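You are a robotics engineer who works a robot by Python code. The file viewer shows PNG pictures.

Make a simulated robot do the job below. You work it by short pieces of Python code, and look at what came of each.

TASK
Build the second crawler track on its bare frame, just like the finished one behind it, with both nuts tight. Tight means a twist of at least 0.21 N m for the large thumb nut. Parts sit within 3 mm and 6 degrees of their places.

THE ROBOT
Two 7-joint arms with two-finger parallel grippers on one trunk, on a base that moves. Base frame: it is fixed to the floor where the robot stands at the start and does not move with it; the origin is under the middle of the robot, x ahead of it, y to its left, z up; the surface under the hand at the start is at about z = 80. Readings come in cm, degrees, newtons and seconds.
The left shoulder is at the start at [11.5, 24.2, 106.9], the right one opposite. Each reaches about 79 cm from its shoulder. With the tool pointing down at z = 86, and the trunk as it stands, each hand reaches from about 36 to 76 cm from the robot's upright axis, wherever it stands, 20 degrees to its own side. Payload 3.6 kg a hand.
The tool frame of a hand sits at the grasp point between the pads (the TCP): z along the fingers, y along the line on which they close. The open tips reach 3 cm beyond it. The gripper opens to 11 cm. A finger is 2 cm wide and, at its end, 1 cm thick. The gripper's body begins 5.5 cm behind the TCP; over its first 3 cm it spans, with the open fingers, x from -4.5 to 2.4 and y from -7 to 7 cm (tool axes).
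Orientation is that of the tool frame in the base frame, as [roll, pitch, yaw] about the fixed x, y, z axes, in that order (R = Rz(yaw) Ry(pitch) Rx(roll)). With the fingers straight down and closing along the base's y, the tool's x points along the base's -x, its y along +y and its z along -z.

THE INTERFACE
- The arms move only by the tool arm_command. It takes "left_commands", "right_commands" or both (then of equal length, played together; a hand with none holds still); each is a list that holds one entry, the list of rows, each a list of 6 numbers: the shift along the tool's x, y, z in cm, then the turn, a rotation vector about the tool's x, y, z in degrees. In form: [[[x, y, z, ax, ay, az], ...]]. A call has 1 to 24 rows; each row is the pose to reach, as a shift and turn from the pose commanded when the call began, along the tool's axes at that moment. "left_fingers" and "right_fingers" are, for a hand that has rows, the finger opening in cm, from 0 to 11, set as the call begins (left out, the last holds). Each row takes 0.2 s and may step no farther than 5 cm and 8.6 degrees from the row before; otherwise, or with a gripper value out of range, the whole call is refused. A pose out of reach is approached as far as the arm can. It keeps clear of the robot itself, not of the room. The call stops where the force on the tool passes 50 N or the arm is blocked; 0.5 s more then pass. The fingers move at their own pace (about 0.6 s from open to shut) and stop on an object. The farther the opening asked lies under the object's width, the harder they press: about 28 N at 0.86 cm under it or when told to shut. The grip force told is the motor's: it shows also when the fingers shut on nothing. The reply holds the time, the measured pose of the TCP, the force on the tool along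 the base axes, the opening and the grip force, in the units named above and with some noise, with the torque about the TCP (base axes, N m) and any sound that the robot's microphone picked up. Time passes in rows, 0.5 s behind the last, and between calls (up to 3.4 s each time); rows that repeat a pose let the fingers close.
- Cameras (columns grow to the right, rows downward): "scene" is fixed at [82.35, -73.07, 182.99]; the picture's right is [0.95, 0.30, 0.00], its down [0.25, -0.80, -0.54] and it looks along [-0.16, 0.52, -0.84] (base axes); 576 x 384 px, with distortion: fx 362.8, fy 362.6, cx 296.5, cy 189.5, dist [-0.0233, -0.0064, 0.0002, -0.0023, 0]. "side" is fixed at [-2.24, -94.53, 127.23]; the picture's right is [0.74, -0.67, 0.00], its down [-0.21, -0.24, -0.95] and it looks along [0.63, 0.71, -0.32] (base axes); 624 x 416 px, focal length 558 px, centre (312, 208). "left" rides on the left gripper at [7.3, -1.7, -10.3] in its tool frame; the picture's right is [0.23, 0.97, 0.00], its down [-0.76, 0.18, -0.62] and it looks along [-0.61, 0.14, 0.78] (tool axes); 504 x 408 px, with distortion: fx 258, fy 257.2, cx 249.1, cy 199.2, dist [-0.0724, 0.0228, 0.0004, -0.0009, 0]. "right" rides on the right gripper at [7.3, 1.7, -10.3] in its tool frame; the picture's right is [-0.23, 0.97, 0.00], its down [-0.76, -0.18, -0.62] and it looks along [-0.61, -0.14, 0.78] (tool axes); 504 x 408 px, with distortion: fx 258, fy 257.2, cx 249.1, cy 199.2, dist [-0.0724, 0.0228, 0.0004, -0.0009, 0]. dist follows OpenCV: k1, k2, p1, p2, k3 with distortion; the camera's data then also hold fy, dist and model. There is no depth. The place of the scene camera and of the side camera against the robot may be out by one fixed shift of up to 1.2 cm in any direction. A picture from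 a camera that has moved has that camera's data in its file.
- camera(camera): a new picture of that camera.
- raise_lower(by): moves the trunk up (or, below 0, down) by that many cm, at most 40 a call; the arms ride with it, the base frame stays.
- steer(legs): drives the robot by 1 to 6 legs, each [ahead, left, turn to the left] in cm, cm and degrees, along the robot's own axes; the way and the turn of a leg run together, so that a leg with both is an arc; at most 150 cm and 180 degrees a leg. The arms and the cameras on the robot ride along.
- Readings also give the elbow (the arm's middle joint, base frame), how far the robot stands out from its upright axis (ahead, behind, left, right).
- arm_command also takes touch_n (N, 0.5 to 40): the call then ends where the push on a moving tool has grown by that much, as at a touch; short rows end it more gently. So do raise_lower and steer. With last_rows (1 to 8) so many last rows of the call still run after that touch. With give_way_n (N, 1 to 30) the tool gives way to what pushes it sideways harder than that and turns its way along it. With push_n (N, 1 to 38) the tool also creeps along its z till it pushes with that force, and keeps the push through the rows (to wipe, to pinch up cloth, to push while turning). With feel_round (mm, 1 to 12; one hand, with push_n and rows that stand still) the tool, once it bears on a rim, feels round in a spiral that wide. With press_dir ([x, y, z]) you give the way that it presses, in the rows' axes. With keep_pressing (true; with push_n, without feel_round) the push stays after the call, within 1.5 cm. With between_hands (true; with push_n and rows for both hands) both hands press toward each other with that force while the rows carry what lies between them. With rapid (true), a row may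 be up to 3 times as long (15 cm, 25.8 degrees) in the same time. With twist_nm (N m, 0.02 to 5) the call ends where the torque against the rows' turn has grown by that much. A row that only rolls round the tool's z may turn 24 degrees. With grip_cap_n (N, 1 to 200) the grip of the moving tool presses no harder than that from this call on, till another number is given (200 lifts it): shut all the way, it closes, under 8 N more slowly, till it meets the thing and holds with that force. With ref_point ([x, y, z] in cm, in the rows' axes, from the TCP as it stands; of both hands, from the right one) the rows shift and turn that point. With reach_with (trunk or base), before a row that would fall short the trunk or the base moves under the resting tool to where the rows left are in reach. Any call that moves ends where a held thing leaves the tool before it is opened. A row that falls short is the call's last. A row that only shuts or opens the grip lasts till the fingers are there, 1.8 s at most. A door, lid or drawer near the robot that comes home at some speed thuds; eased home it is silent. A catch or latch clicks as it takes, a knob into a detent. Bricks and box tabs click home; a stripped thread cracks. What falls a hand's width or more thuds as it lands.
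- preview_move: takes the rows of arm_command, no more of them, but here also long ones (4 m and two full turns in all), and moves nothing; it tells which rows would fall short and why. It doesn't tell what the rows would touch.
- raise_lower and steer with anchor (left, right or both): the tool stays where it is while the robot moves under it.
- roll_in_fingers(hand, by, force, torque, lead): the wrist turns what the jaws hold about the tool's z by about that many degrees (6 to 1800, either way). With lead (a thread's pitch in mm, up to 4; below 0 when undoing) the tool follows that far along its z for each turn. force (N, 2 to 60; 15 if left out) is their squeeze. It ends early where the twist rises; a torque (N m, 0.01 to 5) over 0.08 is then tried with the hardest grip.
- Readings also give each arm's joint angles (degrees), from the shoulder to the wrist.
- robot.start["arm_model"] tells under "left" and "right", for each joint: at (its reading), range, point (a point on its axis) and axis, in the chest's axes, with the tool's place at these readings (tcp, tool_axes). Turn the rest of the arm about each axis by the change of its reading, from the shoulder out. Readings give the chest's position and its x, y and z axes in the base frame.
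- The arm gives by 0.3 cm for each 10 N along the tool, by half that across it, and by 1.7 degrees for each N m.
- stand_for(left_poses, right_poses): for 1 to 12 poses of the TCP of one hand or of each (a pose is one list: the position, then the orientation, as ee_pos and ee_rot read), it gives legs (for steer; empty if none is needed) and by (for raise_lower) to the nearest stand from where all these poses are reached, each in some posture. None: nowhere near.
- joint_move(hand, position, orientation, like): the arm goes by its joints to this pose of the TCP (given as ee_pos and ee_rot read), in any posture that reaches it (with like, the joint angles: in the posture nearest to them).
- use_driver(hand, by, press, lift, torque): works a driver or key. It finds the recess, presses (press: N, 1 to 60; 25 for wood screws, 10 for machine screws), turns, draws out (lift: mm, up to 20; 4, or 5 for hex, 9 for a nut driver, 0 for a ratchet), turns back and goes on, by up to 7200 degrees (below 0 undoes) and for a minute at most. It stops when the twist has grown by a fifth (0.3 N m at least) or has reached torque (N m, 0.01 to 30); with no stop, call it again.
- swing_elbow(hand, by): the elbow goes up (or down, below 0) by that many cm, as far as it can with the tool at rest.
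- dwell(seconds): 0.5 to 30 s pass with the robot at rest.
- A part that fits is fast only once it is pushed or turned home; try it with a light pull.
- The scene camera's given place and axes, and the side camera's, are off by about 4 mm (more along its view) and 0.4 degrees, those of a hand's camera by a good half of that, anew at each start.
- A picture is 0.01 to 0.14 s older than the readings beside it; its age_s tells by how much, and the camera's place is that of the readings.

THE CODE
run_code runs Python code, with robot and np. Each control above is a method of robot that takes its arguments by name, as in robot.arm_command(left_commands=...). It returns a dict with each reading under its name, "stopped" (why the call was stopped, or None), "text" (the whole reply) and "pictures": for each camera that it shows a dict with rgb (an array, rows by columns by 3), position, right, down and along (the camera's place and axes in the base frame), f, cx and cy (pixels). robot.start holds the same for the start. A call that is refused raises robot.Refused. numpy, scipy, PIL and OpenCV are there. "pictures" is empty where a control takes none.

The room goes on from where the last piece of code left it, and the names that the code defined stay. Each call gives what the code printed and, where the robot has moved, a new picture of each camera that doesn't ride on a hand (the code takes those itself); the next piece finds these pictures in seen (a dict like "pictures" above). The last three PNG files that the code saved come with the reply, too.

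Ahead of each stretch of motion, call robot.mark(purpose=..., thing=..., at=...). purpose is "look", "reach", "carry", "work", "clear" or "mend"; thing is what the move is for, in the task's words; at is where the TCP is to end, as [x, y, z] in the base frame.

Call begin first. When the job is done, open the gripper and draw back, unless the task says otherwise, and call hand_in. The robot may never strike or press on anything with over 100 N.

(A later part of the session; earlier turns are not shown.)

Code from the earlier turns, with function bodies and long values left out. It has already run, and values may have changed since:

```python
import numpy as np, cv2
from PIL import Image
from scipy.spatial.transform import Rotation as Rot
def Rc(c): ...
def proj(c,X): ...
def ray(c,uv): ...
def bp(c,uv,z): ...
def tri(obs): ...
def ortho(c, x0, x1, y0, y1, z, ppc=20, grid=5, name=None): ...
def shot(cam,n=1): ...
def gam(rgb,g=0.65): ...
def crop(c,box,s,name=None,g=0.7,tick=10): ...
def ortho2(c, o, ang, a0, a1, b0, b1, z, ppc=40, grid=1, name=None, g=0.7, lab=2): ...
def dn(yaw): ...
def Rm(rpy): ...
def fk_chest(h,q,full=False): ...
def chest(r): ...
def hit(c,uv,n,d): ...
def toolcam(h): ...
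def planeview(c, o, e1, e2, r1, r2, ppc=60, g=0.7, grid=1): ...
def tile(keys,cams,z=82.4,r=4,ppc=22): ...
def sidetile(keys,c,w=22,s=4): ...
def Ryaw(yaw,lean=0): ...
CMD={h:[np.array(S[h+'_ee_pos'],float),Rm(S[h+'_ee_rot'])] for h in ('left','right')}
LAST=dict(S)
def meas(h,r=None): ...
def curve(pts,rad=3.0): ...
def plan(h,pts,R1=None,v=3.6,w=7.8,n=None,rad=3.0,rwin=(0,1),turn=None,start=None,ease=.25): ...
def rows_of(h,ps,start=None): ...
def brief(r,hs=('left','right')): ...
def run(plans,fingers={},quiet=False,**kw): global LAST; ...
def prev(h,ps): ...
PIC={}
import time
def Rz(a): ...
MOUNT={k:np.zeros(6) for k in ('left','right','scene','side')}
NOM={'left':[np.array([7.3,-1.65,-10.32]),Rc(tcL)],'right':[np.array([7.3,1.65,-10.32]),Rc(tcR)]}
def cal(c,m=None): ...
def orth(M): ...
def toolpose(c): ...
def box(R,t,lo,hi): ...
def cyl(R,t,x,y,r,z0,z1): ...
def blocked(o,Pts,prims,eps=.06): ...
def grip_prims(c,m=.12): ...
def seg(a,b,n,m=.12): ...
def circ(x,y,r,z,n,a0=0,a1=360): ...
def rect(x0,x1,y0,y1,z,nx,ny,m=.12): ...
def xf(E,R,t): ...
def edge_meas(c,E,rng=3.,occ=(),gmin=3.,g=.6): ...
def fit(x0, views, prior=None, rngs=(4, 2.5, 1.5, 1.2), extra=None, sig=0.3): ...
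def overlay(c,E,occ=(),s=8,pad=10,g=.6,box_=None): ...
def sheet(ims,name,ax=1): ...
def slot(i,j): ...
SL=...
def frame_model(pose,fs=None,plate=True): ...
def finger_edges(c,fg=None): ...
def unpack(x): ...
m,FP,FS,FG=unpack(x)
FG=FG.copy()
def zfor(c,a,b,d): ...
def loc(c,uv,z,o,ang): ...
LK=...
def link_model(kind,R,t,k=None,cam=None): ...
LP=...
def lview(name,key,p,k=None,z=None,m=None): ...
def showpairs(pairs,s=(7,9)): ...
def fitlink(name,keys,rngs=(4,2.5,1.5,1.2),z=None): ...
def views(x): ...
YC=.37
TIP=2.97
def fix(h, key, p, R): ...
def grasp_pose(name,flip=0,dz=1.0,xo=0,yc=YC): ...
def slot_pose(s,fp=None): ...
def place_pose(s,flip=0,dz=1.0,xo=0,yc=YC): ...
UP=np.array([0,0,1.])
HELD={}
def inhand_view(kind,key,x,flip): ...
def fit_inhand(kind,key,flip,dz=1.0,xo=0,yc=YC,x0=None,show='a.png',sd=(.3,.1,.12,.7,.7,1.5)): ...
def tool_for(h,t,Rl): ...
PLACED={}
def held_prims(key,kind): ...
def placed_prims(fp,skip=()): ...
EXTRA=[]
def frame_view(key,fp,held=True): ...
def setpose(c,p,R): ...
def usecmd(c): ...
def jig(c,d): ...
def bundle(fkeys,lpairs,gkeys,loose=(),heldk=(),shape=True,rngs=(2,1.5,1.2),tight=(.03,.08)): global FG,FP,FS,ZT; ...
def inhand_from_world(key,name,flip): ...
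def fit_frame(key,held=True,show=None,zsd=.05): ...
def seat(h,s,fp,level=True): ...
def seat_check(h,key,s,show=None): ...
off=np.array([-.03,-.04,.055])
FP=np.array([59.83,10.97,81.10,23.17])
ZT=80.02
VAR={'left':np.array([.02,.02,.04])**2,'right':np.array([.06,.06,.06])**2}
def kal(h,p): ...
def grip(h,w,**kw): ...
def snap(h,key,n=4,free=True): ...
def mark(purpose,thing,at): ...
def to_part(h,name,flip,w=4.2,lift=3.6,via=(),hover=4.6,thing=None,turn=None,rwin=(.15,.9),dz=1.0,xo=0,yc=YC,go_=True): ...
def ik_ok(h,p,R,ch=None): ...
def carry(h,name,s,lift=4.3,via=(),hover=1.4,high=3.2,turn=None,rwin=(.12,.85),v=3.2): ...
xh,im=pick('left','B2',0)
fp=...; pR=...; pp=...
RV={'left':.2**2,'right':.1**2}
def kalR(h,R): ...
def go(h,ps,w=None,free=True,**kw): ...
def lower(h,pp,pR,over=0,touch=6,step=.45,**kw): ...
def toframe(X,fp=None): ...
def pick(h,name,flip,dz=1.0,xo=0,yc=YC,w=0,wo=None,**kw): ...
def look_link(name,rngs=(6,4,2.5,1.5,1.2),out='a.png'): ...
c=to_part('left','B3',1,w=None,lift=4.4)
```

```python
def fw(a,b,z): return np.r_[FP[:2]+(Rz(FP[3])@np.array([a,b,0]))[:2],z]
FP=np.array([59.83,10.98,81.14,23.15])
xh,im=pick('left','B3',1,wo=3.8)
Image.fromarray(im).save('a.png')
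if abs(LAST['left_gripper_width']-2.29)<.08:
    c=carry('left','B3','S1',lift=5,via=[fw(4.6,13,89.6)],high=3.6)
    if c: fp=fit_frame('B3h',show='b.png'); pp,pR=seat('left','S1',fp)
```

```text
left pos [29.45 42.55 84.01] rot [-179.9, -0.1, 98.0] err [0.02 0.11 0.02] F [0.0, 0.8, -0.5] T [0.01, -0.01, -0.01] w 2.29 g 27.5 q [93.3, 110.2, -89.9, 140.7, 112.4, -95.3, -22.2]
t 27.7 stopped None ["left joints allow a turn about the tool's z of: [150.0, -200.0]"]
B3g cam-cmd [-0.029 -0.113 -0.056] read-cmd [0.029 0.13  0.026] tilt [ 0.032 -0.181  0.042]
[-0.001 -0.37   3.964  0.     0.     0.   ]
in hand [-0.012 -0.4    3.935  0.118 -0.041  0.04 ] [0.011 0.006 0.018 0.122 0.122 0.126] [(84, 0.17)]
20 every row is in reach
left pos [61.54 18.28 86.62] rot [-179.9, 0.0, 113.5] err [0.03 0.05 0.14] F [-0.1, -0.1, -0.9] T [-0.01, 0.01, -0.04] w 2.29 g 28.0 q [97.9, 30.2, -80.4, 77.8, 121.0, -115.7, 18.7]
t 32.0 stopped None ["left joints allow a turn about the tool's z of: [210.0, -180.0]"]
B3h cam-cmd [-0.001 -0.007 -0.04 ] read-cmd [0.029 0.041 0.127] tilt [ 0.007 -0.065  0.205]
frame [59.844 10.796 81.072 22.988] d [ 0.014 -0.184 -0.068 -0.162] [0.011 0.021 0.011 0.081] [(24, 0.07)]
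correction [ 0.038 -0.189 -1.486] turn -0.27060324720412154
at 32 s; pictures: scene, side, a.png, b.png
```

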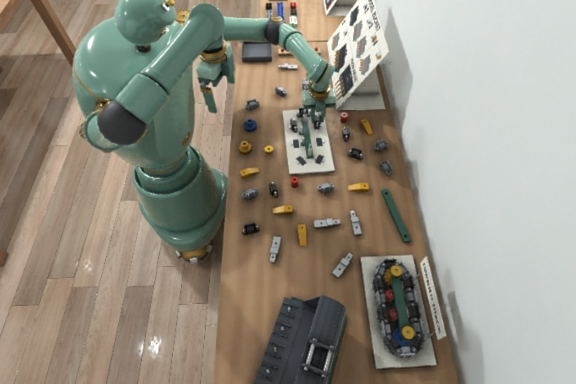

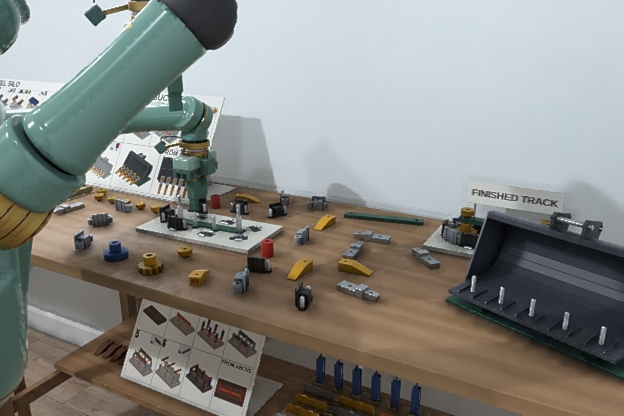

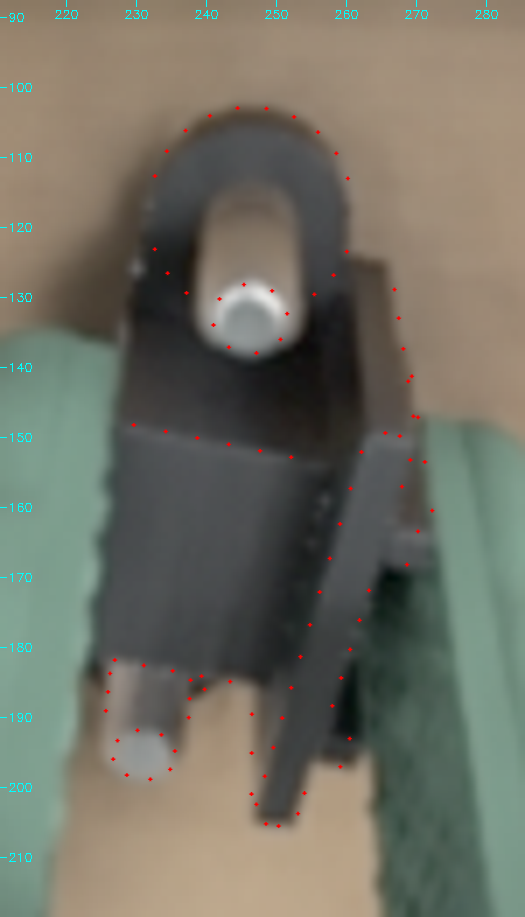

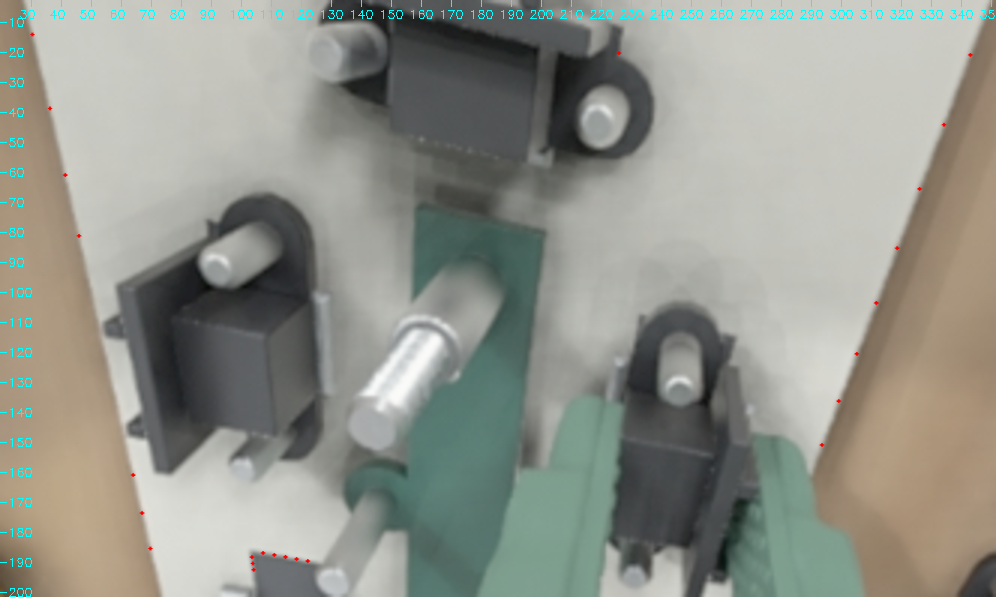

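```python
FS.update(ga=1.2,gb=9.2,gh=.4,ra=.55,ha=4.2,rs=.4,hs=7.0,rst=.3,qa=-1.8,qb=2.57,qr=.39,qh=3.45,pb=8.0)
def vsil(R,t,cam,x,y,r,z0,z1,n):
    o=R.T@(cam['position']-t); d=np.hypot(o[0]-x,o[1]-y); a=np.arctan2(o[1]-y,o[0]-x); b=np.arccos(min(r/d,.99))
    return [seg((x+r*np.cos(a+s*b),y+r*np.sin(a+s*b),z0),(x+r*np.cos(a+s*b),y+r*np.sin(a+s*b),z1),n) for s in (1,-1)],np.degrees(a)
def frame_model(pose,fs=None,cam=None):
    fs=fs or FS; R=Rz(pose[3]); t=np.array(pose[:3]); E=[]; occ=[]
    for k,(p,a) in SL.items():
        if k[0]!='S': continue
        Rk=R@Rz(a); tk=t+R@np.r_[p,0]; L,i,o=fs['pl'],fs['pi'],fs['po']
        e=np.vstack([seg((L,i,0),(L,o,0),6,.15),seg((-L,i,0),(-L,o,0),6,.15)]+[seg((s*1.15,y,0),(s*L,y,0),3,.25) for s in (1,-1) for y in (i,o)])
        E.append(xf(e,Rk,tk)); occ+= [box(Rk,tk,(-1.1,i-.5,0),(1.1,i,.55)),box(Rk,tk,(-.9,o,0),(.9,o+.8,.55))]
    L=[rect(-fs['A'],fs['A'],-fs['B'],fs['B'],0,14,26,.04)]
    ga,gb,gh=fs['ga'],fs['gb'],fs['gh']
    if cam is not None:
        o=R.T@(cam['position']-t)
        # outline of the base bar: foot on the camera's side, top on the far side
        for s in (1,-1):
            L.append(seg((s*ga,-gb,0 if s*o[0]>ga else gh),(s*ga,gb,0 if s*o[0]>ga else gh),22,.03))
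            L.append(seg((-ga,s*gb,0 if s*o[1]>gb else gh),(ga,s*gb,0 if s*o[1]>gb else gh),8,.12))
            e,a=vsil(R,t,cam,0,s*fs['pb'],fs['ra'],.8,fs['ha'],6); L+=e
            e,a=vsil(R,t,cam,0,s*fs['pb'],fs['rs'],fs['ha']+.6,fs['hs']-.3,5); L+=e
            L.append(circ(0,s*fs['pb'],fs['rst'],fs['hs'],6,a+120,a+240))
            e,a=vsil(R,t,cam,fs['qa'],s*fs['qb'],fs['qr'],.8,fs['qh']-.2,5); L+=e
    E.append(xf(np.vstack(L),R,t))
    occ+=[box(R,t,(-ga,-gb,0),(ga,gb,gh))]
    for s in (1,-1):
        occ+=[cyl(R,t,0,s*fs['pb'],fs['ra']-.01,0,fs['ha']),cyl(R,t,0,s*fs['pb'],fs['rs']-.01,0,fs['hs']-.12),cyl(R,t,fs['qa'],s*fs['qb'],fs['qr']-.01,0,fs['qh']),cyl(R,t,fs['qa'],s*fs['qb'],.95,0,gh+.03)]
    return np.vstack(E),occ
def frame_view(key,fp,held=True):
    c=PIC[key]; cc=cal(c); E,occ=frame_model(fp,None,cc)
    return cc,E,occ+grip_prims(c,.25)+(held_prims(key,'B') if held else [])+placed_prims(fp)+[cyl(Rz(fp[3]),fp[:3],*e) for e in EXTRA]
def hp(key,t):
    c=PIC[key]; p,R=toolpose(c); return [box(R,p,(-3,-1.4,.8),(3,1.4,4.2))]
def pp_(ss): 
    o=[]
    for s in ss:
        t,a=slot_pose(s); o+=[box(Rz(a),t,(-2.95,-.95,-.1),(2.95,.9,2.3)),box(Rz(a),t,(-1.95,.7,-.1),(1.95,1.7,3.1))]
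    return o
for k,ss in (('B1h',[]),('B1s',[]),('B2h',['S6']),('B2s',['S6']),('B3h',['S6','S0'])): PIC[k]['occ']=hp(k,0)+pp_(ss)
def fview(k,fp=None):
    cc=cal(PIC[k]); E,occ=frame_model(FP if fp is None else fp,None,cc); return cc,E,occ+grip_prims(PIC[k],.2)+PIC[k].get('occ',[])
sheet([overlay(*fview('B1h'),s=4,box_=(280,90,400,220)),overlay(*fview('B2h'),s=4,box_=(280,120,504,250))],'a.png'); sheet([overlay(*fview('B3h'),s=5,box_=(90,60,230,220)),overlay(*fview('L0'),s=6,box_=(0,100,130,190))],'b.png')
```

```text
at 32 s; pictures: a.png, b.png
```

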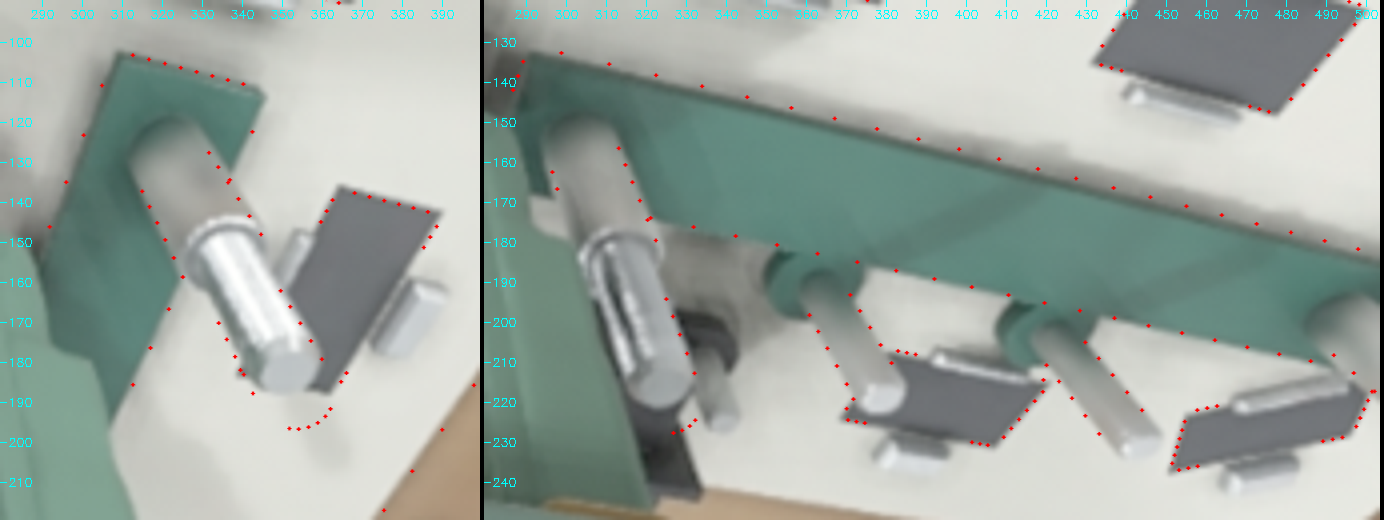

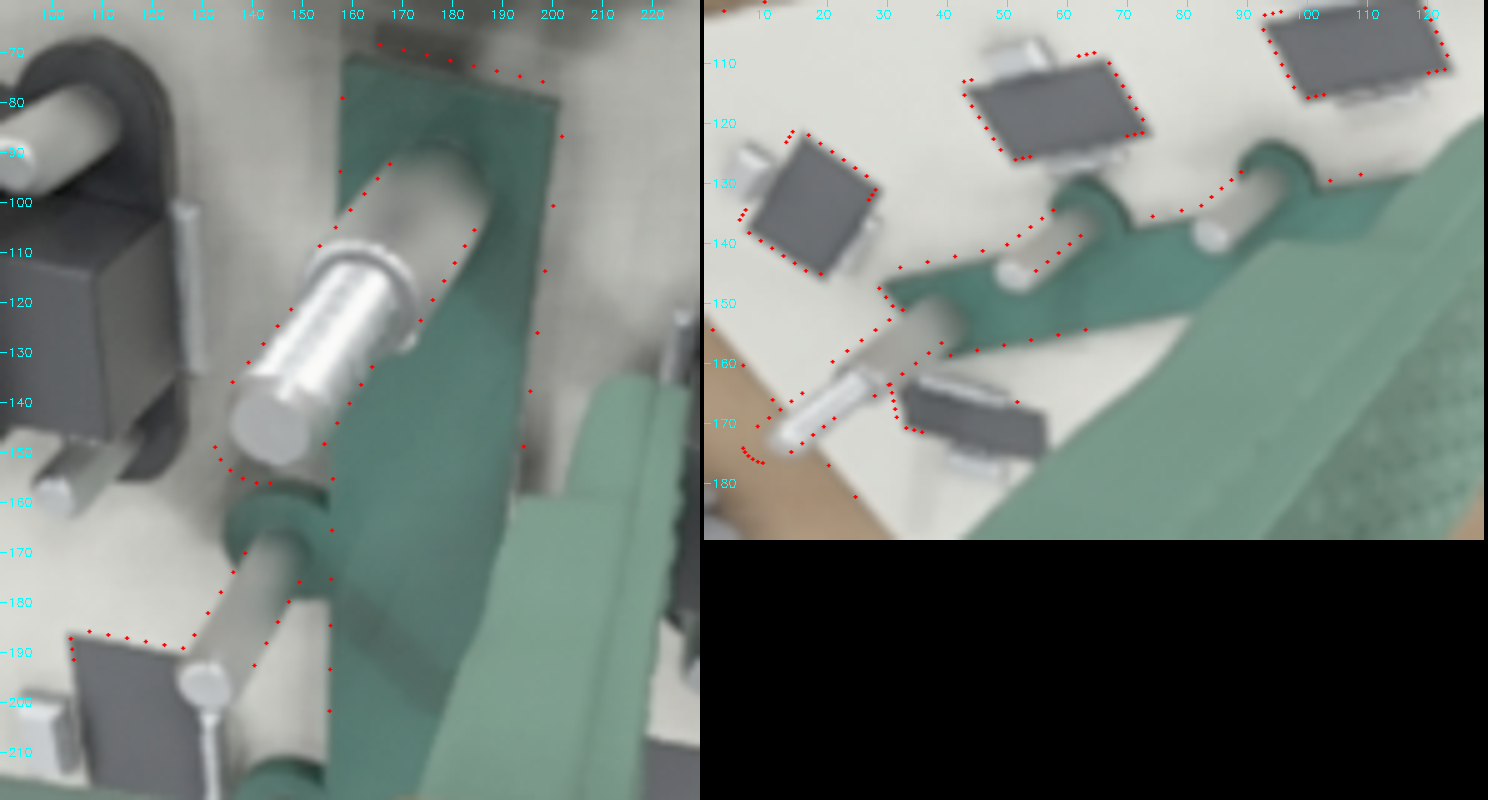

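```python
FS.update(hs=6.5,ha=3.9)
def bundle(fkeys,lpairs,gkeys,loose={},shape=False,rngs=(3,2,1.5,1.2),tight=(.04,.12),fssd=.15,mprior=None):
    ks=list(dict.fromkeys(list(fkeys)+[k for _,k in lpairs]+list(gkeys))); hk=[k for k in ks if PIC[k]['hand'] in NOM]
    ns=list(dict.fromkeys(n for n,_ in lpairs)); cams=list(dict.fromkeys(PIC[k]['hand'] for k in ks)); kn=list(LK)
    blocks=[('m'+c_,MOUNT[c_],np.zeros(6),[.2,.2,.3,.25,.25,.25] if c_ in NOM else [.8,.8,.8,.4,.4,.4]) for c_ in cams]
    blocks+=[('fp',FP,FP,[1,1,.3,2]),('fs',list(FS.values()),list(FS.values()),[fssd]*len(FS)),('fg',FG,[1,3,0],[.05,.05,.1]),('zt',[ZT],[ZT],[.2])]
    if shape: blocks+=[('lk',list(LK.values()),list(LK.values()),[.08]*len(kn))]
    blocks+=[('l'+n,LP[n],LP[n],[1,1,10]) for n in ns]+[('j'+k,np.zeros(6),np.zeros(6),[loose.get(k,tight)[0]]*3+[loose.get(k,tight)[1]]*3) for k in hk]
    idx={};o=0
    for b in blocks: idx[b[0]]=slice(o,o+len(b[1])); o+=len(b[1])
    cat=lambda i:np.concatenate([np.array(b[i],float) for b in blocks])
    memo={}
    def views(x):
        g=lambda n:x[idx[n]] if n in idx else np.zeros(0); V=[]
        def cam(k):
            key=(k,g('j'+k).tobytes(),g('m'+PIC[k]['hand']).tobytes())
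            if key not in memo: memo[key]=cal(jig(PIC[k],g('j'+k)) if k in hk else PIC[k],g('m'+PIC[k]['hand']))
            return memo[key]
        for k in fkeys:
            key=('f',k,g('fp').tobytes(),g('fs').tobytes())
            if key not in memo: memo[key]=frame_model(g('fp'),dict(zip(FS,g('fs'))),C0[k])
            E,occ=memo[key]; V.append((cam(k),E,occ+OCC[k]))
        kk=dict(zip(kn,g('lk'))) if shape else LK
        for n,k in lpairs:
            p=g('l'+n); key=('l',n,k,p.tobytes(),g('lk').tobytes(),g('zt').tobytes())
            if key not in memo: memo[key]=link_model(n[0],Rz(p[2]),np.array([p[0],p[1],g('zt')[0]]),kk,C0[k])
            E,occ=memo[key]; V.append((cam(k),E,occ+GP[k]))
        for k in gkeys:
            key=('g',k,g('fg').tobytes(),g('m'+PIC[k]['hand']).tobytes())
            if key not in memo: memo[key]=(cal(PIC[k],g('m'+PIC[k]['hand'])),finger_edges(PIC[k],g('fg')),[])
            V.append(memo[key])
        if len(memo)>4000: memo.clear()
        return V
    C0={k:cal(PIC[k]) for k in ks}
    GP={k:grip_prims(PIC[k],.2) for k in ks}; OCC={k:GP[k]+PIC[k].get('occ',[]) for k in ks}
    x,sd,info=fit(cat(1),views,(cat(2),cat(3)),rngs)
    for b in blocks: print(b[0],x[idx[b[0]]] if b[0]!='fs' else {a:round(float(v),2) for a,v in zip(FS,x[idx['fs']])},'' if b[0][0] in 'jlf' else sd[idx[b[0]]])
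    print(info)
    def apply(fp=True):
        global FP,ZT,FG
        for c_ in cams: MOUNT[c_]=x[idx['m'+c_]].copy()
        if fp: FP=x[idx['fp']].copy()
        FS.update(dict(zip(FS,x[idx['fs']]))); FG=x[idx['fg']].copy(); ZT=float(x[idx['zt']][0])
        if shape: LK.update(dict(zip(kn,x[idx['lk']])))
        for n in ns: LP[n]=list(x[idx['l'+n]])
    return apply,views(x)
for k in ('B1a','B1g','B1h'): setpose(PIC[k],PIC[k]['cmd'][0]+off,PIC[k]['cmd'][1])
t0=time.time(); L_=(.07,.15)
ap,V=bundle(['L0','R0','B1a','B1h','B1s','B2h','B2s','B3h'],[('B1','B1a'),('G1','B1a'),('G1','B1g'),('G2','B1a'),('G2','L0'),('G3','L0'),('G3','B2a'),('G3','B3a'),('B6','B1h'),('B6','B3h')],['L0','R0','B1a','B3a'],loose={'L0':L_,'R0':L_,'B3h':(.2,.2),'B1s':L_,'B2a':L_})
print(time.time()-t0)
sheet([overlay(*V[7],s=3)],'a.png');sheet([overlay(*V[i],s=5,pad=5) for i in (14,15,17)],'b.png')
```

```text
mleft [ 0.103 -0.011  0.205  0.156 -0.271 -0.07 ] [0.013 0.031 0.042 0.045 0.047 0.041]
mright [-0.061  0.007  0.148  0.209 -0.202  0.11 ] [0.027 0.039 0.042 0.099 0.098 0.057]
fp [59.86  10.975 81.102 23.251] 
fs {'pl': 1.98, 'pi': -0.79, 'po': 1.21, 'A': 7.78, 'B': 14.99, 'ga': 1.17, 'gb': 9.18, 'gh': 0.46, 'ra': 0.6, 'ha': 3.9, 'rs': 0.39, 'hs': 6.48, 'rst': 0.31, 'qa': -1.75, 'qb': 2.6, 'qr': 0.39, 'qh': 3.45, 'pb': 7.99} 
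fg [0.973 2.99  0.07 ] 
zt [80.001] [0.054]
lB1 [ 41.416  22.467 113.066] 
lG1 [34.932 20.702 40.451] 
lG2 [ 42.758  31.617 162.278] 
lG3 [ 51.448  38.27  104.153] 
lB6 [ 72.551  17.371 -67.816] 
jL0 [-0.121  0.008 -0.012 -0.117 -0.089 -0.097] 
jR0 [-0.033 -0.006  0.068  0.051  0.02  -0.013] 
jB1a [ 0.016 -0.044 -0.028 -0.016  0.161  0.073] 
jB1h [-0.     0.004  0.02  -0.025 -0.096  0.068] 
jB1s [-0.014 -0.075  0.053  0.223 -0.207  0.002] 
jB2h [-0.016  0.019 -0.046 -0.04  -0.108  0.192] 
jB2s [ 0.011  0.015  0.011 -0.068 -0.124 -0.127] 
jB3h [-0.004  0.157 -0.008 -0.106 -0.009  0.082] 
jB1g [ 0.008  0.042  0.017  0.055  0.023 -0.074] 
jB2a [ 0.066 -0.022 -0.041  0.041  0.015 -0.063] 
jB3a [ 0.015 -0.011  0.005  0.01  -0.037 -0.058] 
[(205, 0.14), (260, 0.11), (57, 0.18), (123, 0.1), (117, 0.11), (188, 0.09), (161, 0.1), (82, 0.16), (110, 0.23), (125, 0.11), (121, 0.13), (93, 0.09), (134, 0.19), (129, 0.12), (110, 0.18), (65, 0.18), (86, 0.22), (89, 0.24), (54, 0.15), (55, 0.15), (31, 0.12), (31, 0.13)]
27.306779384613037
at 32 s; pictures: a.png, b.png
```

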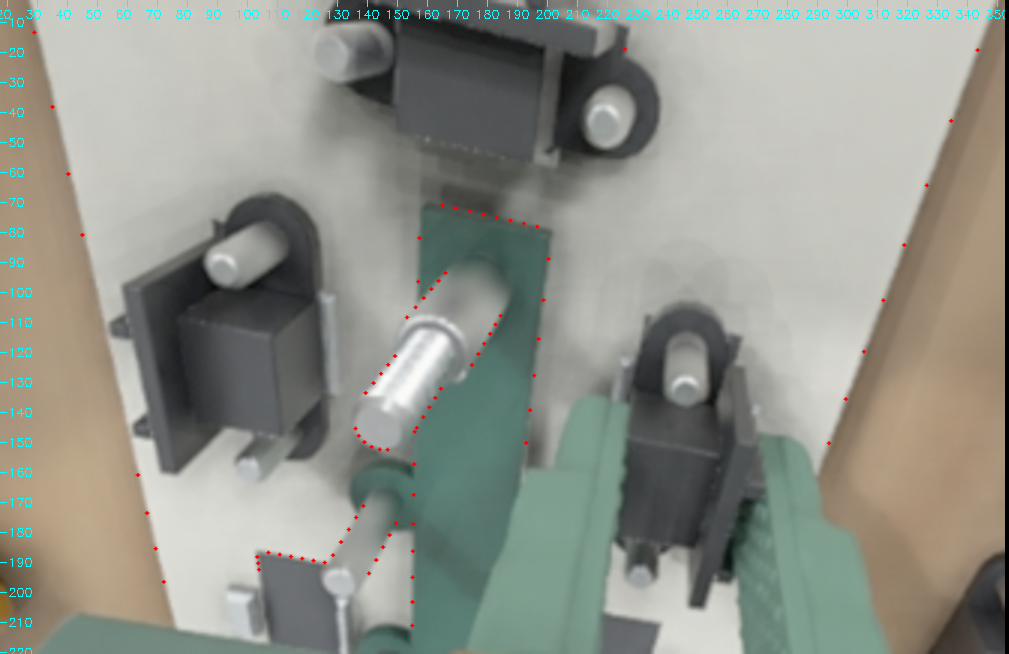

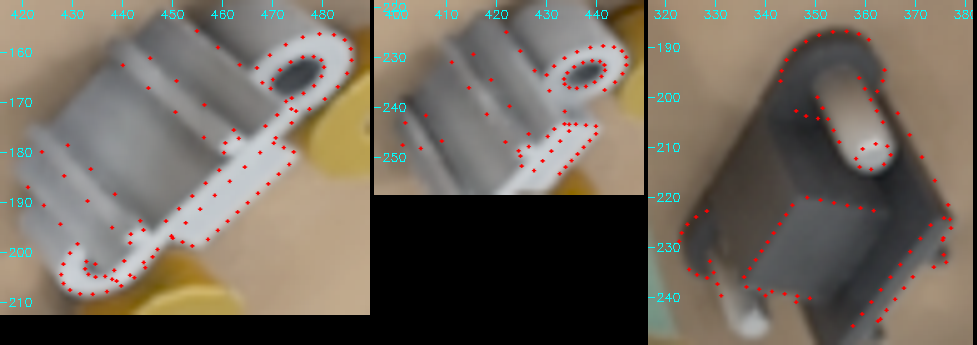

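```python
ap()
x0=np.r_[HELD['left'][2][:3],0,0,0]; xh,im=fit_inhand('B','B3g',1,x0=x0,sd=(.1,.06,.03,.15,.15,.5),show=None)
fp=fit_frame('B3h'); pp,pR=seat('left','S1',fp)
r=lower('left',pp,pR,over=-.03)
c=snap('left','B3s'); x=seat_check('left','B3s','S1'); crop(c,(170,70,350,240),5,'a.png',g=.7)
```

```text
in hand [-0.012 -0.403  3.941  0.107 -0.03   0.01 ] [0.011 0.006 0.018 0.121 0.121 0.125] [(85, 0.16)]
frame [59.841 10.839 81.097 23.14 ] d [-0.019 -0.136 -0.005 -0.111] [0.006 0.009 0.012 0.049] [(79, 0.17)]
correction [ 0.018 -0.141 -1.456] turn -0.14879182096865406
left pos [61.71 18.19 85.25] rot [-179.9, -0.1, 113.2] err [0.18 0.09 0.18] F [0.3, 1.1, 2.9] T [0.11, -0.01, -0.01] w 2.29 g 27.9 q [96.4, 29.7, -80.4, 77.3, 118.9, -114.2, 17.8]
t 33.3 stopped None ["left joints allow a turn about the tool's z of: [210.0, -180.0]"]
height over seat 0.21224821739330935
B3s cam-cmd [ 0.005 -0.002  0.146] read-cmd [0.181 0.092 0.161] tilt [ 0.028 -0.115  0.216]
frame d [-0.084 -0.126 -0.072 -0.225] [(76, 0.17)] link in slot (along,out,up) [0.027 0.044 0.118] yaw 0.11432532926619388
at 33 s; pictures: scene, side, a.png
```

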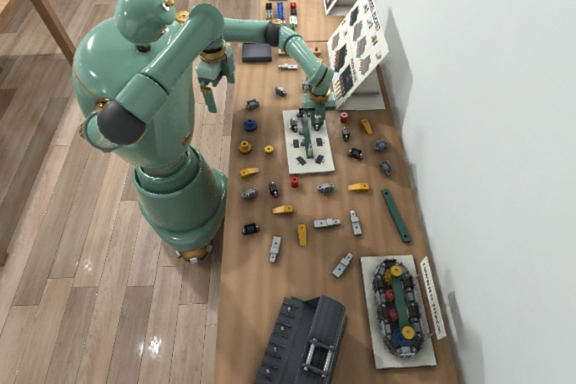

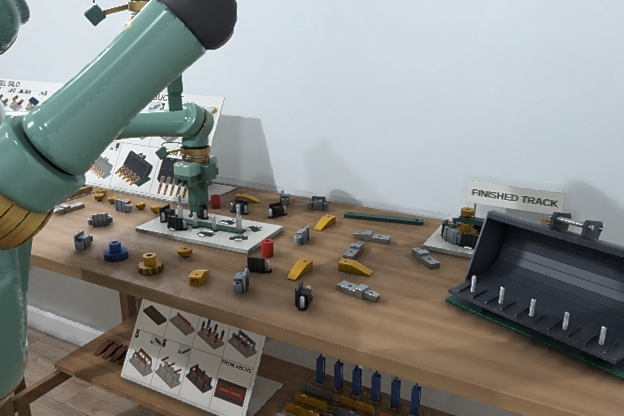

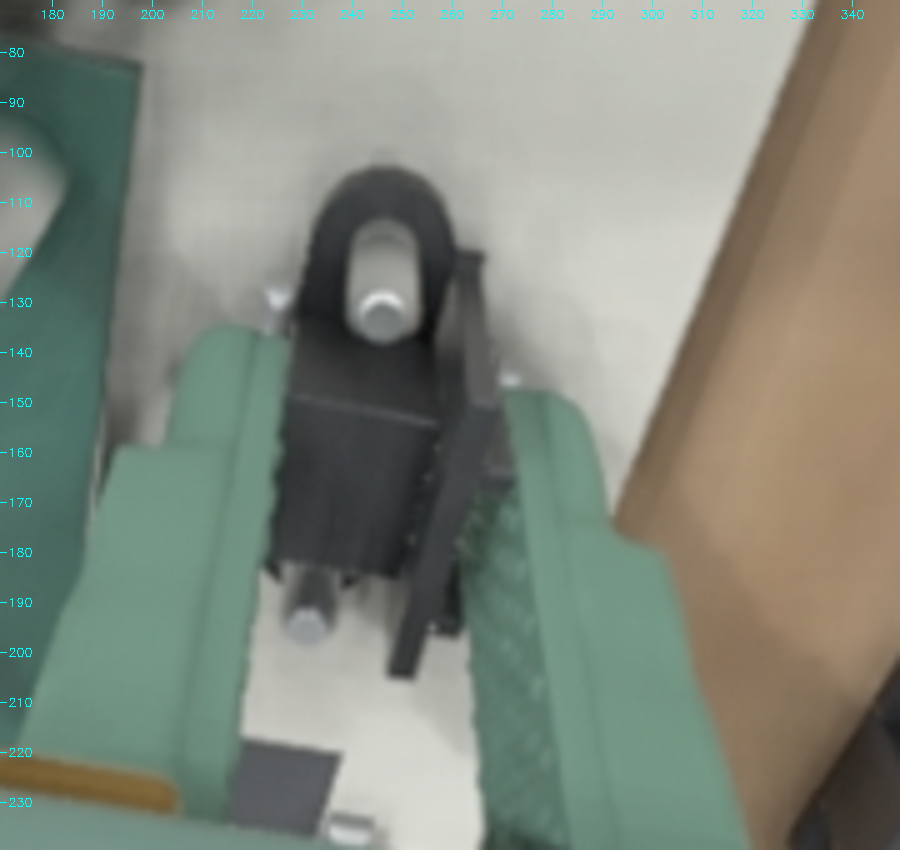

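```python
PLACED['S1']='B3'
def grasp_pose(name,flip=0,dz=1.0,xo=0,yc=YC,lean=0):
    p=LP[name]; R=Ryaw(p[2]+180*flip,lean)
    return np.array([p[0],p[1],ZT])+Rz(p[2])@np.array([xo,yc,dz+.5])-R[:,2]*(TIP-.5),R
def plan_to(h,name,flip,lift=3.6,via=(),hover=4.6,turn=None,rwin=(.15,.9),**g):
    gp,gR=grasp_pose(name,flip,**g)
    pts=([CMD[h][0]+lift*UP] if lift else [])+[np.array(v,float) for v in via]+[gp+(hover+.8)*UP,gp+hover*UP]
    ps=plan(h,pts,gR,rwin=rwin,turn=turn); t=prev(h,ps); print(h,len(ps),t); return ps,t.startswith('every'),gp
def go2(plans,fingers={}):
    r=run(plans,fingers)
    for h in plans:
        VAR[h]=VAR[h]+.015**2; RV[h]+=.02**2
        if not r['stopped']: kal(h,meas(h)[0]); kalR(h,meas(h)[1])
    return r
fitlink('B4',['R0','S0'],(2,1.5)); fitlink('B5',['R0','S0'],(2,1.5)); fitlink('G4',['R0'],(2,1.5))
for f in (0,1):
    plan_to('right','B4',f,lift=0,rwin=(0,.9))
    gp,gR=grasp_pose('B4',f); pp,pR=place_pose('S4',f); 
    print(prev('right',plan('right',[gp+5*UP,gp],gR,v=5,w=8.5)+plan('right',[gp+5*UP,pp+5*UP,pp],pR,start=(gp,gR),v=5,w=8.5)))
for f in (0,1):
    gp,gR=grasp_pose('G2',f); pp,pR=place_pose('T60',f)
    print('G2',f,prev('left',plan('left',[gp+5*UP,gp],gR,v=5,w=8.5)+plan('left',[gp+5*UP,pp+5*UP,pp],pR,start=(gp,gR),v=5,w=8.5)))
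```

```text
B4 [ 55.845 -13.312 122.073] [0.01  0.01  0.299] [(125, 0.19), (123, 0.25)]
B5 [ 53.892 -29.453  34.285] [0.011 0.012 0.392] [(92, 0.23), (127, 0.26)]
G4 [  48.843  -17.124 -134.936] [0.009 0.009 0.298] [(117, 0.15)]
right 12 every row is in reach
every row is in reach
right 24 right hand would fall short: row 8, 9, 10, 11, 12, 13, 14, 15, 16, 17, 18, 19, 20, 21, 22, 23, 24 (row 8: joint 7 at its end (1 is at the shoulder); short by 1.7 cm and 8.0 degrees; another posture of the arm reaches the last pose; with reach_with the robot looks for a place from which the rows are in reach)
right hand would fall short: row 4, 5, 6, 7, 8, 9, 10, 11, 12, 13, 14 (row 4: joint 7 at its end (1 is at the shoulder); short by 1.6 cm and 6.0 degrees; another posture of the arm reaches the last pose; with reach_with the robot looks for a place from which the rows are in reach)
G2 0 every row is in reach
G2 1 every row is in reach
at 33 s; pictures: scene, side
```

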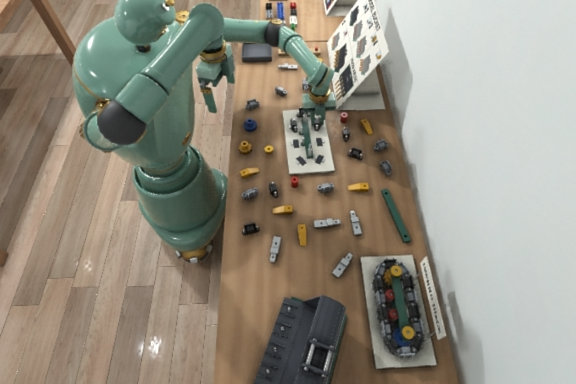

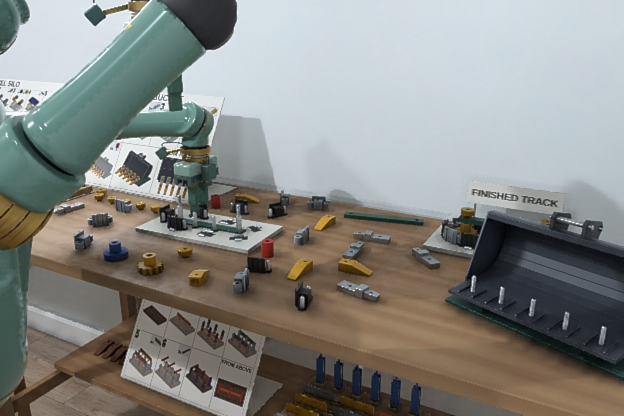

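```python
mark('clear','black track link',CMD['left'][0]+3.6*UP)
grip('left',3.6)
pl,ok1,g1=plan_to('left','G2',0,lift=4.6,via=[fw(3.5,13,90)],rwin=(.35,.92))
pr_,ok2,g2=plan_to('right','B4',0,lift=0,rwin=(0,.9))
if ok1 and ok2:
    mark('reach','black and grey track links',g2)
    go2({'left':pl,'right':pr_},{'right':4.2})
    snap('left','G2a'); snap('right','B4a')
    look_link('G2'); look_link('B4',out='b.png')
```

```text
left pos [61.67 18.19 85.06] rot [-179.9, -0.1, 113.2] err [ 0.14  0.09 -0.03] F [-0.2, 0.6, -0.5] T [0.0, -0.01, 0.0] w 3.59 g 0.0 q [96.2, 29.6, -80.4, 77.2, 118.8, -114.2, 17.7]
t 33.9 stopped None ["left joints allow a turn about the tool's z of: [210.0, -180.0]"]
left 15 every row is in reach
right 12 every row is in reach
left pos [42.7  31.24 88.41] rot [180.0, 0.0, 162.4] err [ 0.05 -0.02 -0.16] F [-0.4, 0.0, 0.0] T [0.01, 0.01, -0.03] w 3.59 g 0.1 q [105.8, 72.7, -89.4, 127.2, 126.5, -110.5, 72.6]
right pos [ 55.68 -13.57  88.6 ] rot [179.9, -0.1, 122.3] err [ 0.15 -0.06  0.03] F [-0.3, -0.2, -0.7] T [0.0, -0.01, -0.01] w 4.15 g 0.2 q [115.8, 30.4, -103.2, 93.9, -111.4, 97.8, -90.1]
t 37.5 stopped None ["left joints allow a turn about the tool's z of: [280.0, -100.0]", "right joints allow a turn about the tool's z of: [290.0, -80.0]"]
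G2a cam-cmd [ 0.002  0.009 -0.063] read-cmd [ 0.044 -0.021 -0.119] tilt [ 0.032 -0.125 -0.072]
B4a cam-cmd [ 0.061 -0.054  0.008] read-cmd [ 0.041 -0.002  0.01 ] tilt [ 0.023  0.042 -0.059]
G2 [ 42.774  31.543 162.364] [0.004 0.003 0.109] [(129, 0.17)]
B4 [ 55.919 -13.295 122.663] [0.004 0.005 0.146] [(110, 0.25)]
at 37 s; pictures: scene, side, a.png, b.png
```

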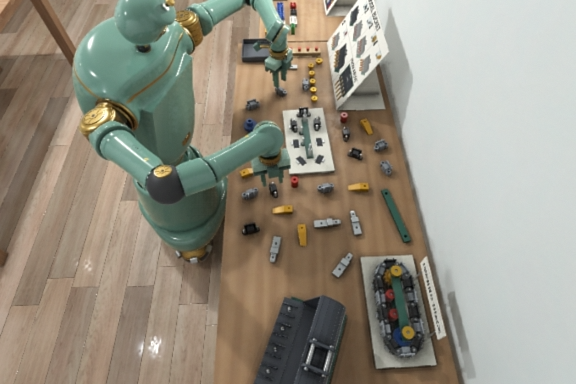

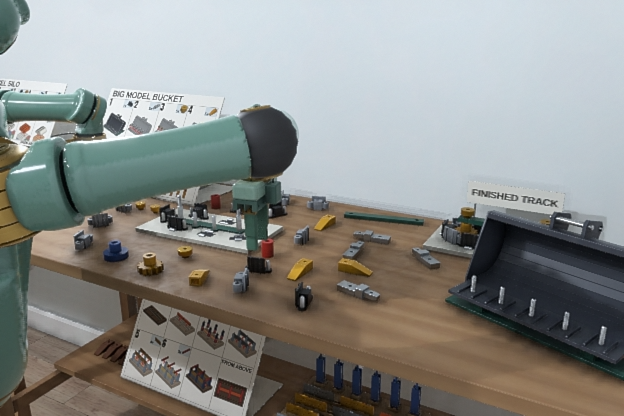

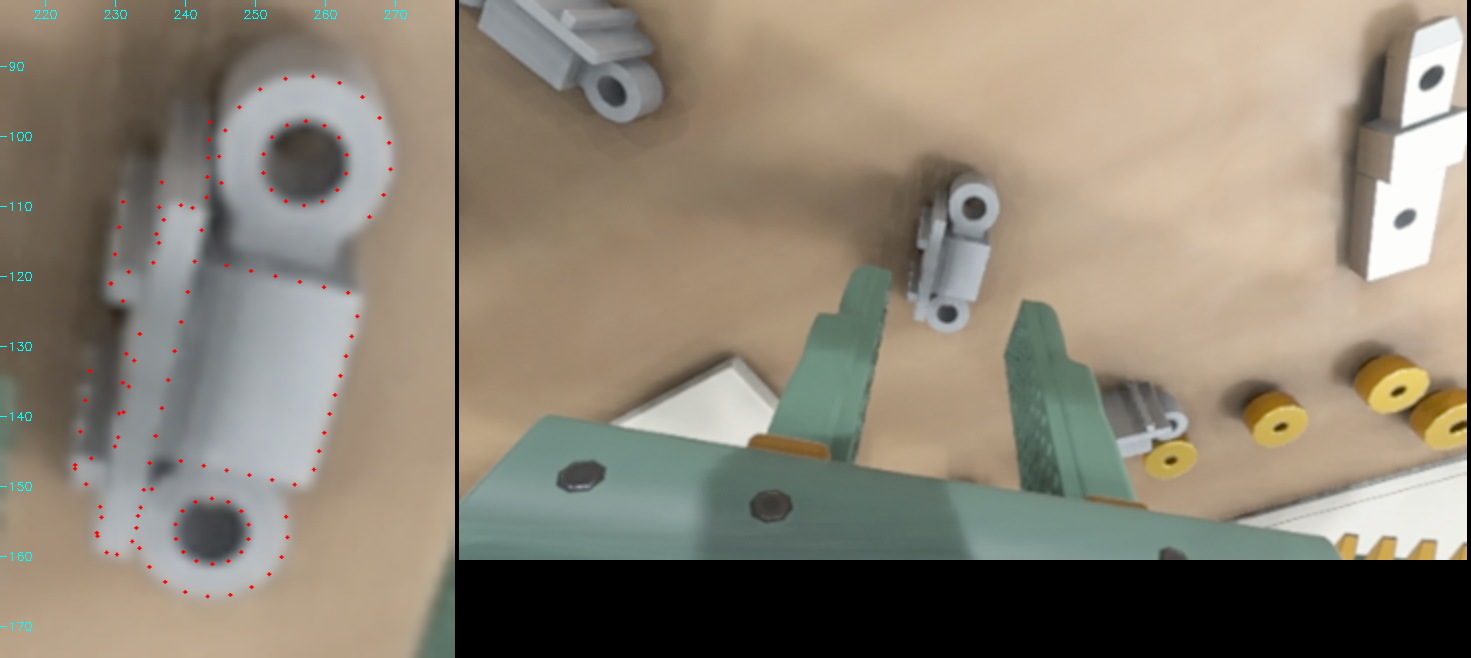

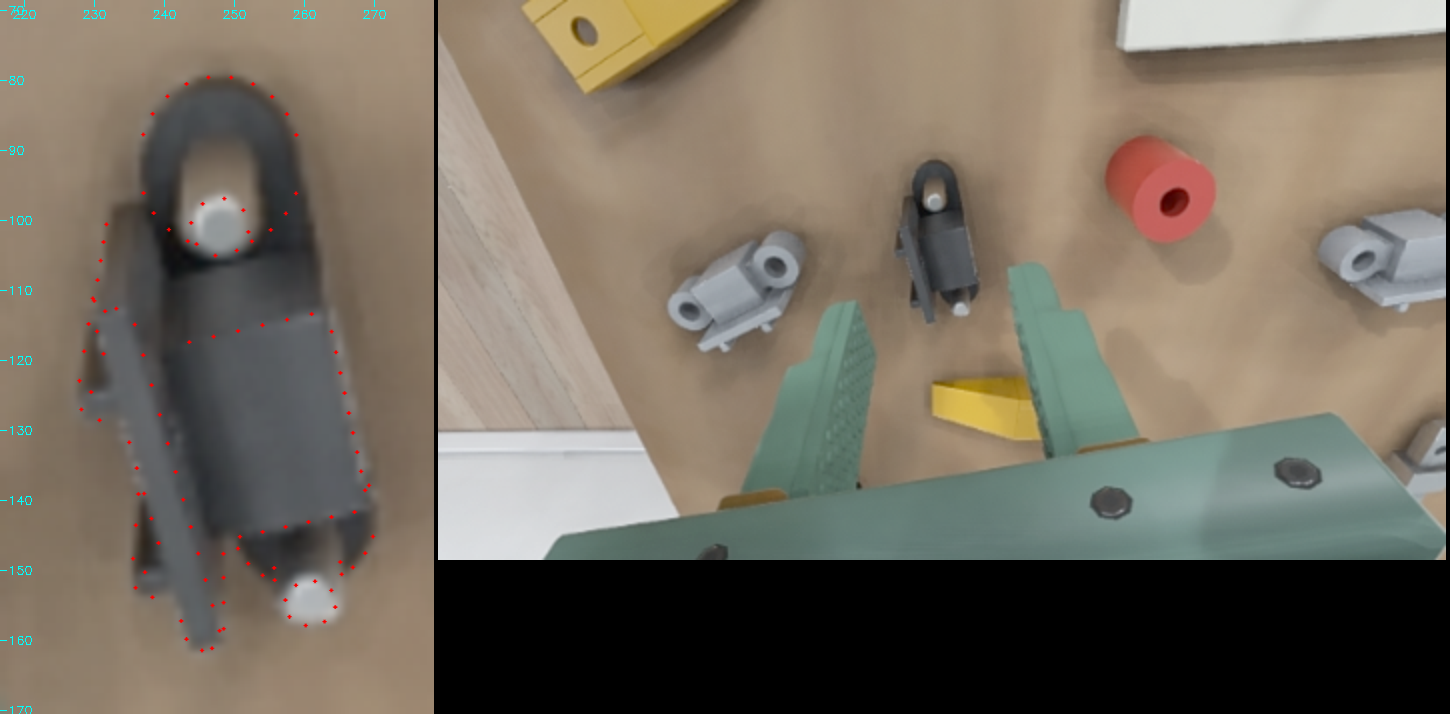

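```python
def pick(h,name,flip,w=0,wo=None,kw={},**g):
    gp,gR=grasp_pose(name,flip,**g); H=CMD[h][0][2]-gp[2]
    ps=plan(h,[gp+H*.6*UP,gp],gR,n=6,rwin=(0,.55),rad=1.2)
    mark('reach',('black' if name[0]=='B' else 'grey')+' track link',gp)
    go(h,ps,wo,quiet=True); grip(h,w,**kw); snap(h,name+'g')
    x0=inhand_from_world(name+'g',name,flip); x0[1]=(-1 if flip else 1)*g.get('yc',YC); x0[4]=-g.get('lean',0); print(x0)
    return fit_inhand(name[0],name+'g',flip,x0=x0,sd=(.1,.06,.03,.15,.15,.5),show=None)
def carry(h,name,s,lift=4.3,via=(),hover=1.4,high=3.2,turn=None,rwin=(.12,.85),v=3.2,lean=0):
    t,a=slot_pose(s); pp,pR=tool_for(h,t,Rz(a))
    pR=Ryaw(np.degrees(np.arctan2(pR[1,1],pR[0,1]))+90,lean); pp=t-pR@HELD[h][0]
    ps=plan(h,[CMD[h][0]+lift*UP]+[np.array(x,float) for x in via]+[pp+high*UP,pp+hover*UP],pR,rad=2.5,v=v,rwin=rwin,turn=turn)
    t=prev(h,ps); print(len(ps),t)
    if not t.startswith('every'): return None
    mark('carry',('black' if name[0]=='B' else 'grey')+' track link',pp); go(h,ps); return snap(h,name+'h')
R_=Ryaw(50,4); print(np.degrees(np.arctan2(R_[1,1],R_[0,1]))+90)
xh,im=pick('right','B4',0)
Image.fromarray(im).save('a.png')
if abs(LAST['right_gripper_width']-2.29)<.08:
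    c=carry('right','B4','S4',lift=4.6)
    if c: fp=fit_frame('B4h',show='b.png'); pp,pR=seat('right','S4',fp)
```

```text
50.0
right pos [ 55.46 -13.53  84.07] rot [-179.9, -0.1, 122.8] err [-0.1  -0.03  0.08] F [-0.2, 0.6, 0.6] T [0.02, 0.03, -0.04] w 2.29 g 27.7 q [110.8, 30.0, -104.5, 93.5, -113.7, 93.2, -88.1]
t 40.2 stopped None ["right joints allow a turn about the tool's z of: [280.0, -80.0]"]
B4g cam-cmd [ 0.176 -0.072  0.084] read-cmd [-0.151 -0.006  0.056] tilt [0.049 0.26  0.092]
[0.024 0.37  4.013 0.    0.    0.   ]
in hand [ 0.037  0.385  4.046 -0.094 -0.034  0.015] [0.011 0.006 0.018 0.127 0.122 0.134] [(86, 0.23)]
9 every row is in reach
right pos [60.55  0.52 86.55] rot [-180.0, 0.0, 142.9] err [-0.19  0.    0.  ] F [-0.1, 0.3, 0.0] T [0.01, 0.01, -0.02] w 2.29 g 28.4 q [111.6, 1.0, -104.3, 60.0, -106.9, 97.0, -115.3]
t 42.3 stopped None ["right joints allow a turn about the tool's z of: [300.0, -50.0]"]
B4h cam-cmd [-0.003  0.003  0.014] read-cmd [-0.152  0.001 -0.002] tilt [-0.095  0.045 -0.153]
frame [59.998 10.922 81.071 23.549] d [ 0.138 -0.053 -0.032  0.298] [0.005 0.003 0.008 0.035] [(132, 0.15)]
correction [ 0.236 -0.049 -1.435] turn 0.4087619509695628
at 42 s; pictures: scene, side, a.png, b.png
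```

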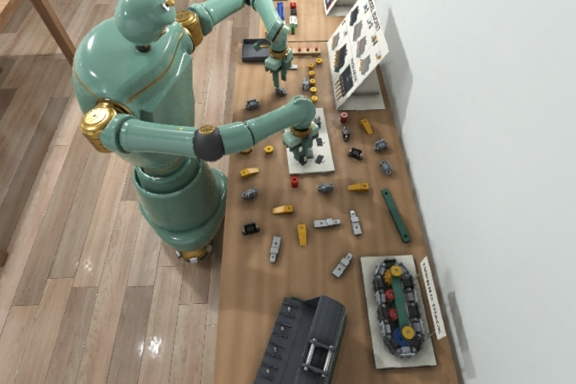

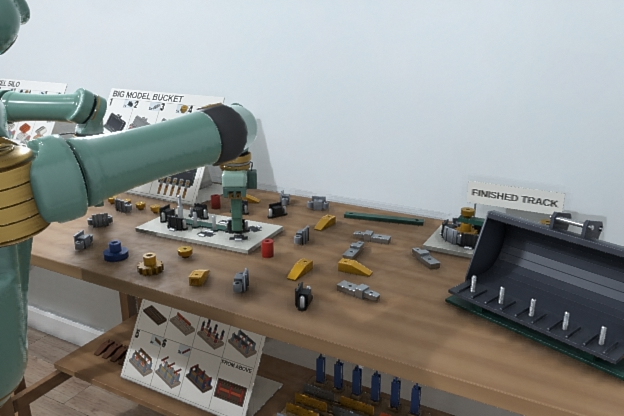

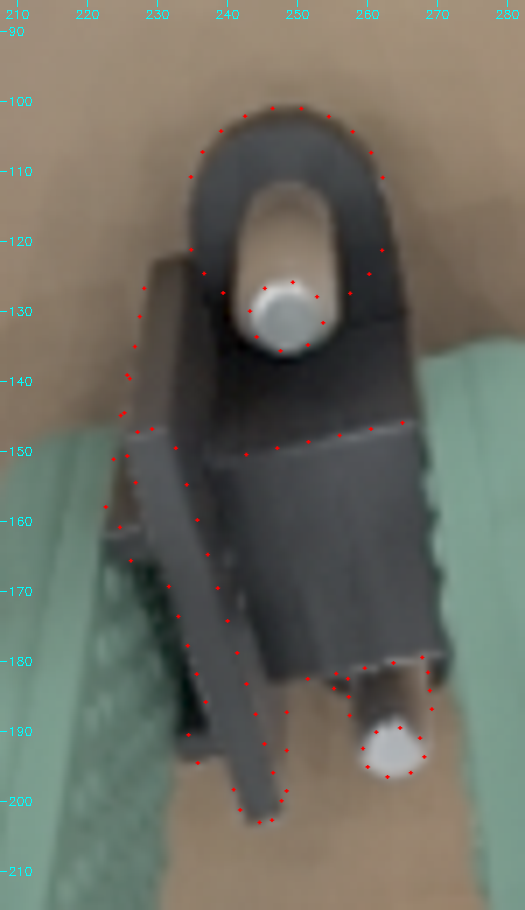

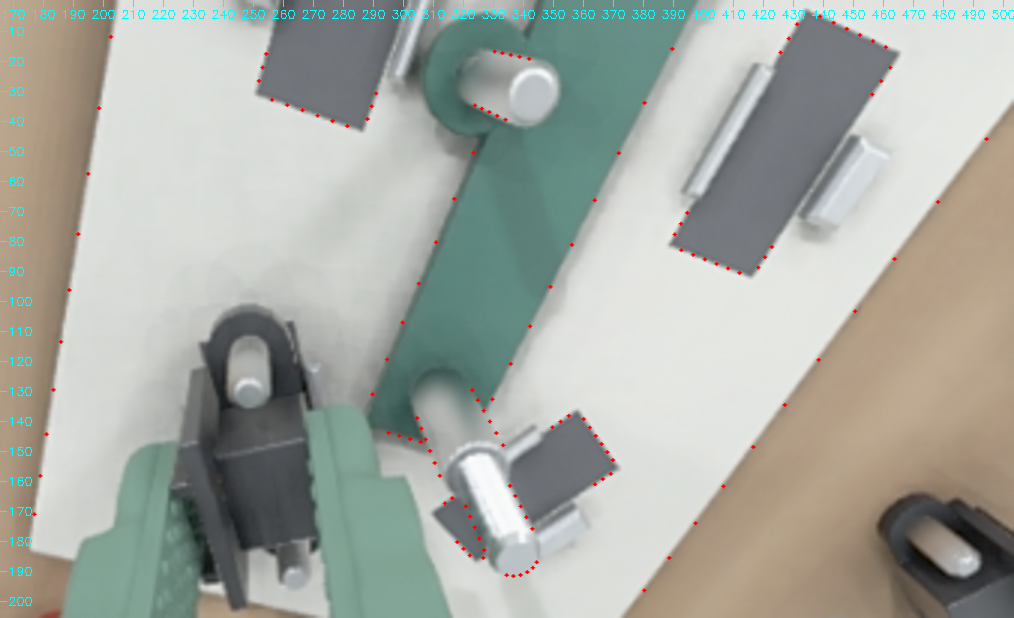

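```python
r=lower('right',pp,pR,over=-.05)
c=snap('right','B4s'); x=seat_check('right','B4s','S4'); crop(c,(170,70,350,240),5,'a.png',g=.7)
```

```text
right pos [60.72  0.56 85.32] rot [180.0, 0.0, 143.5] err [-0.22  0.09  0.15] F [-1.1, -0.3, 2.3] T [-0.04, 0.03, 0.01] w 2.29 g 28.2 q [110.1, 0.7, -104.7, 58.9, -107.2, 95.7, -115.8]
t 43.5 stopped None ["right joints allow a turn about the tool's z of: [300.0, -50.0]"]
height over seat 0.2038013847014497
B4s cam-cmd [ 0.083 -0.011  0.039] read-cmd [-0.232  0.092  0.147] tilt [ 0.043  0.046 -0.094]
frame d [ 0.173 -0.029 -0.066  0.245] [(115, 0.18)] link in slot (along,out,up) [-0.006  0.026  0.091] yaw 0.05332205646186594
at 44 s; pictures: scene, side, a.png
```

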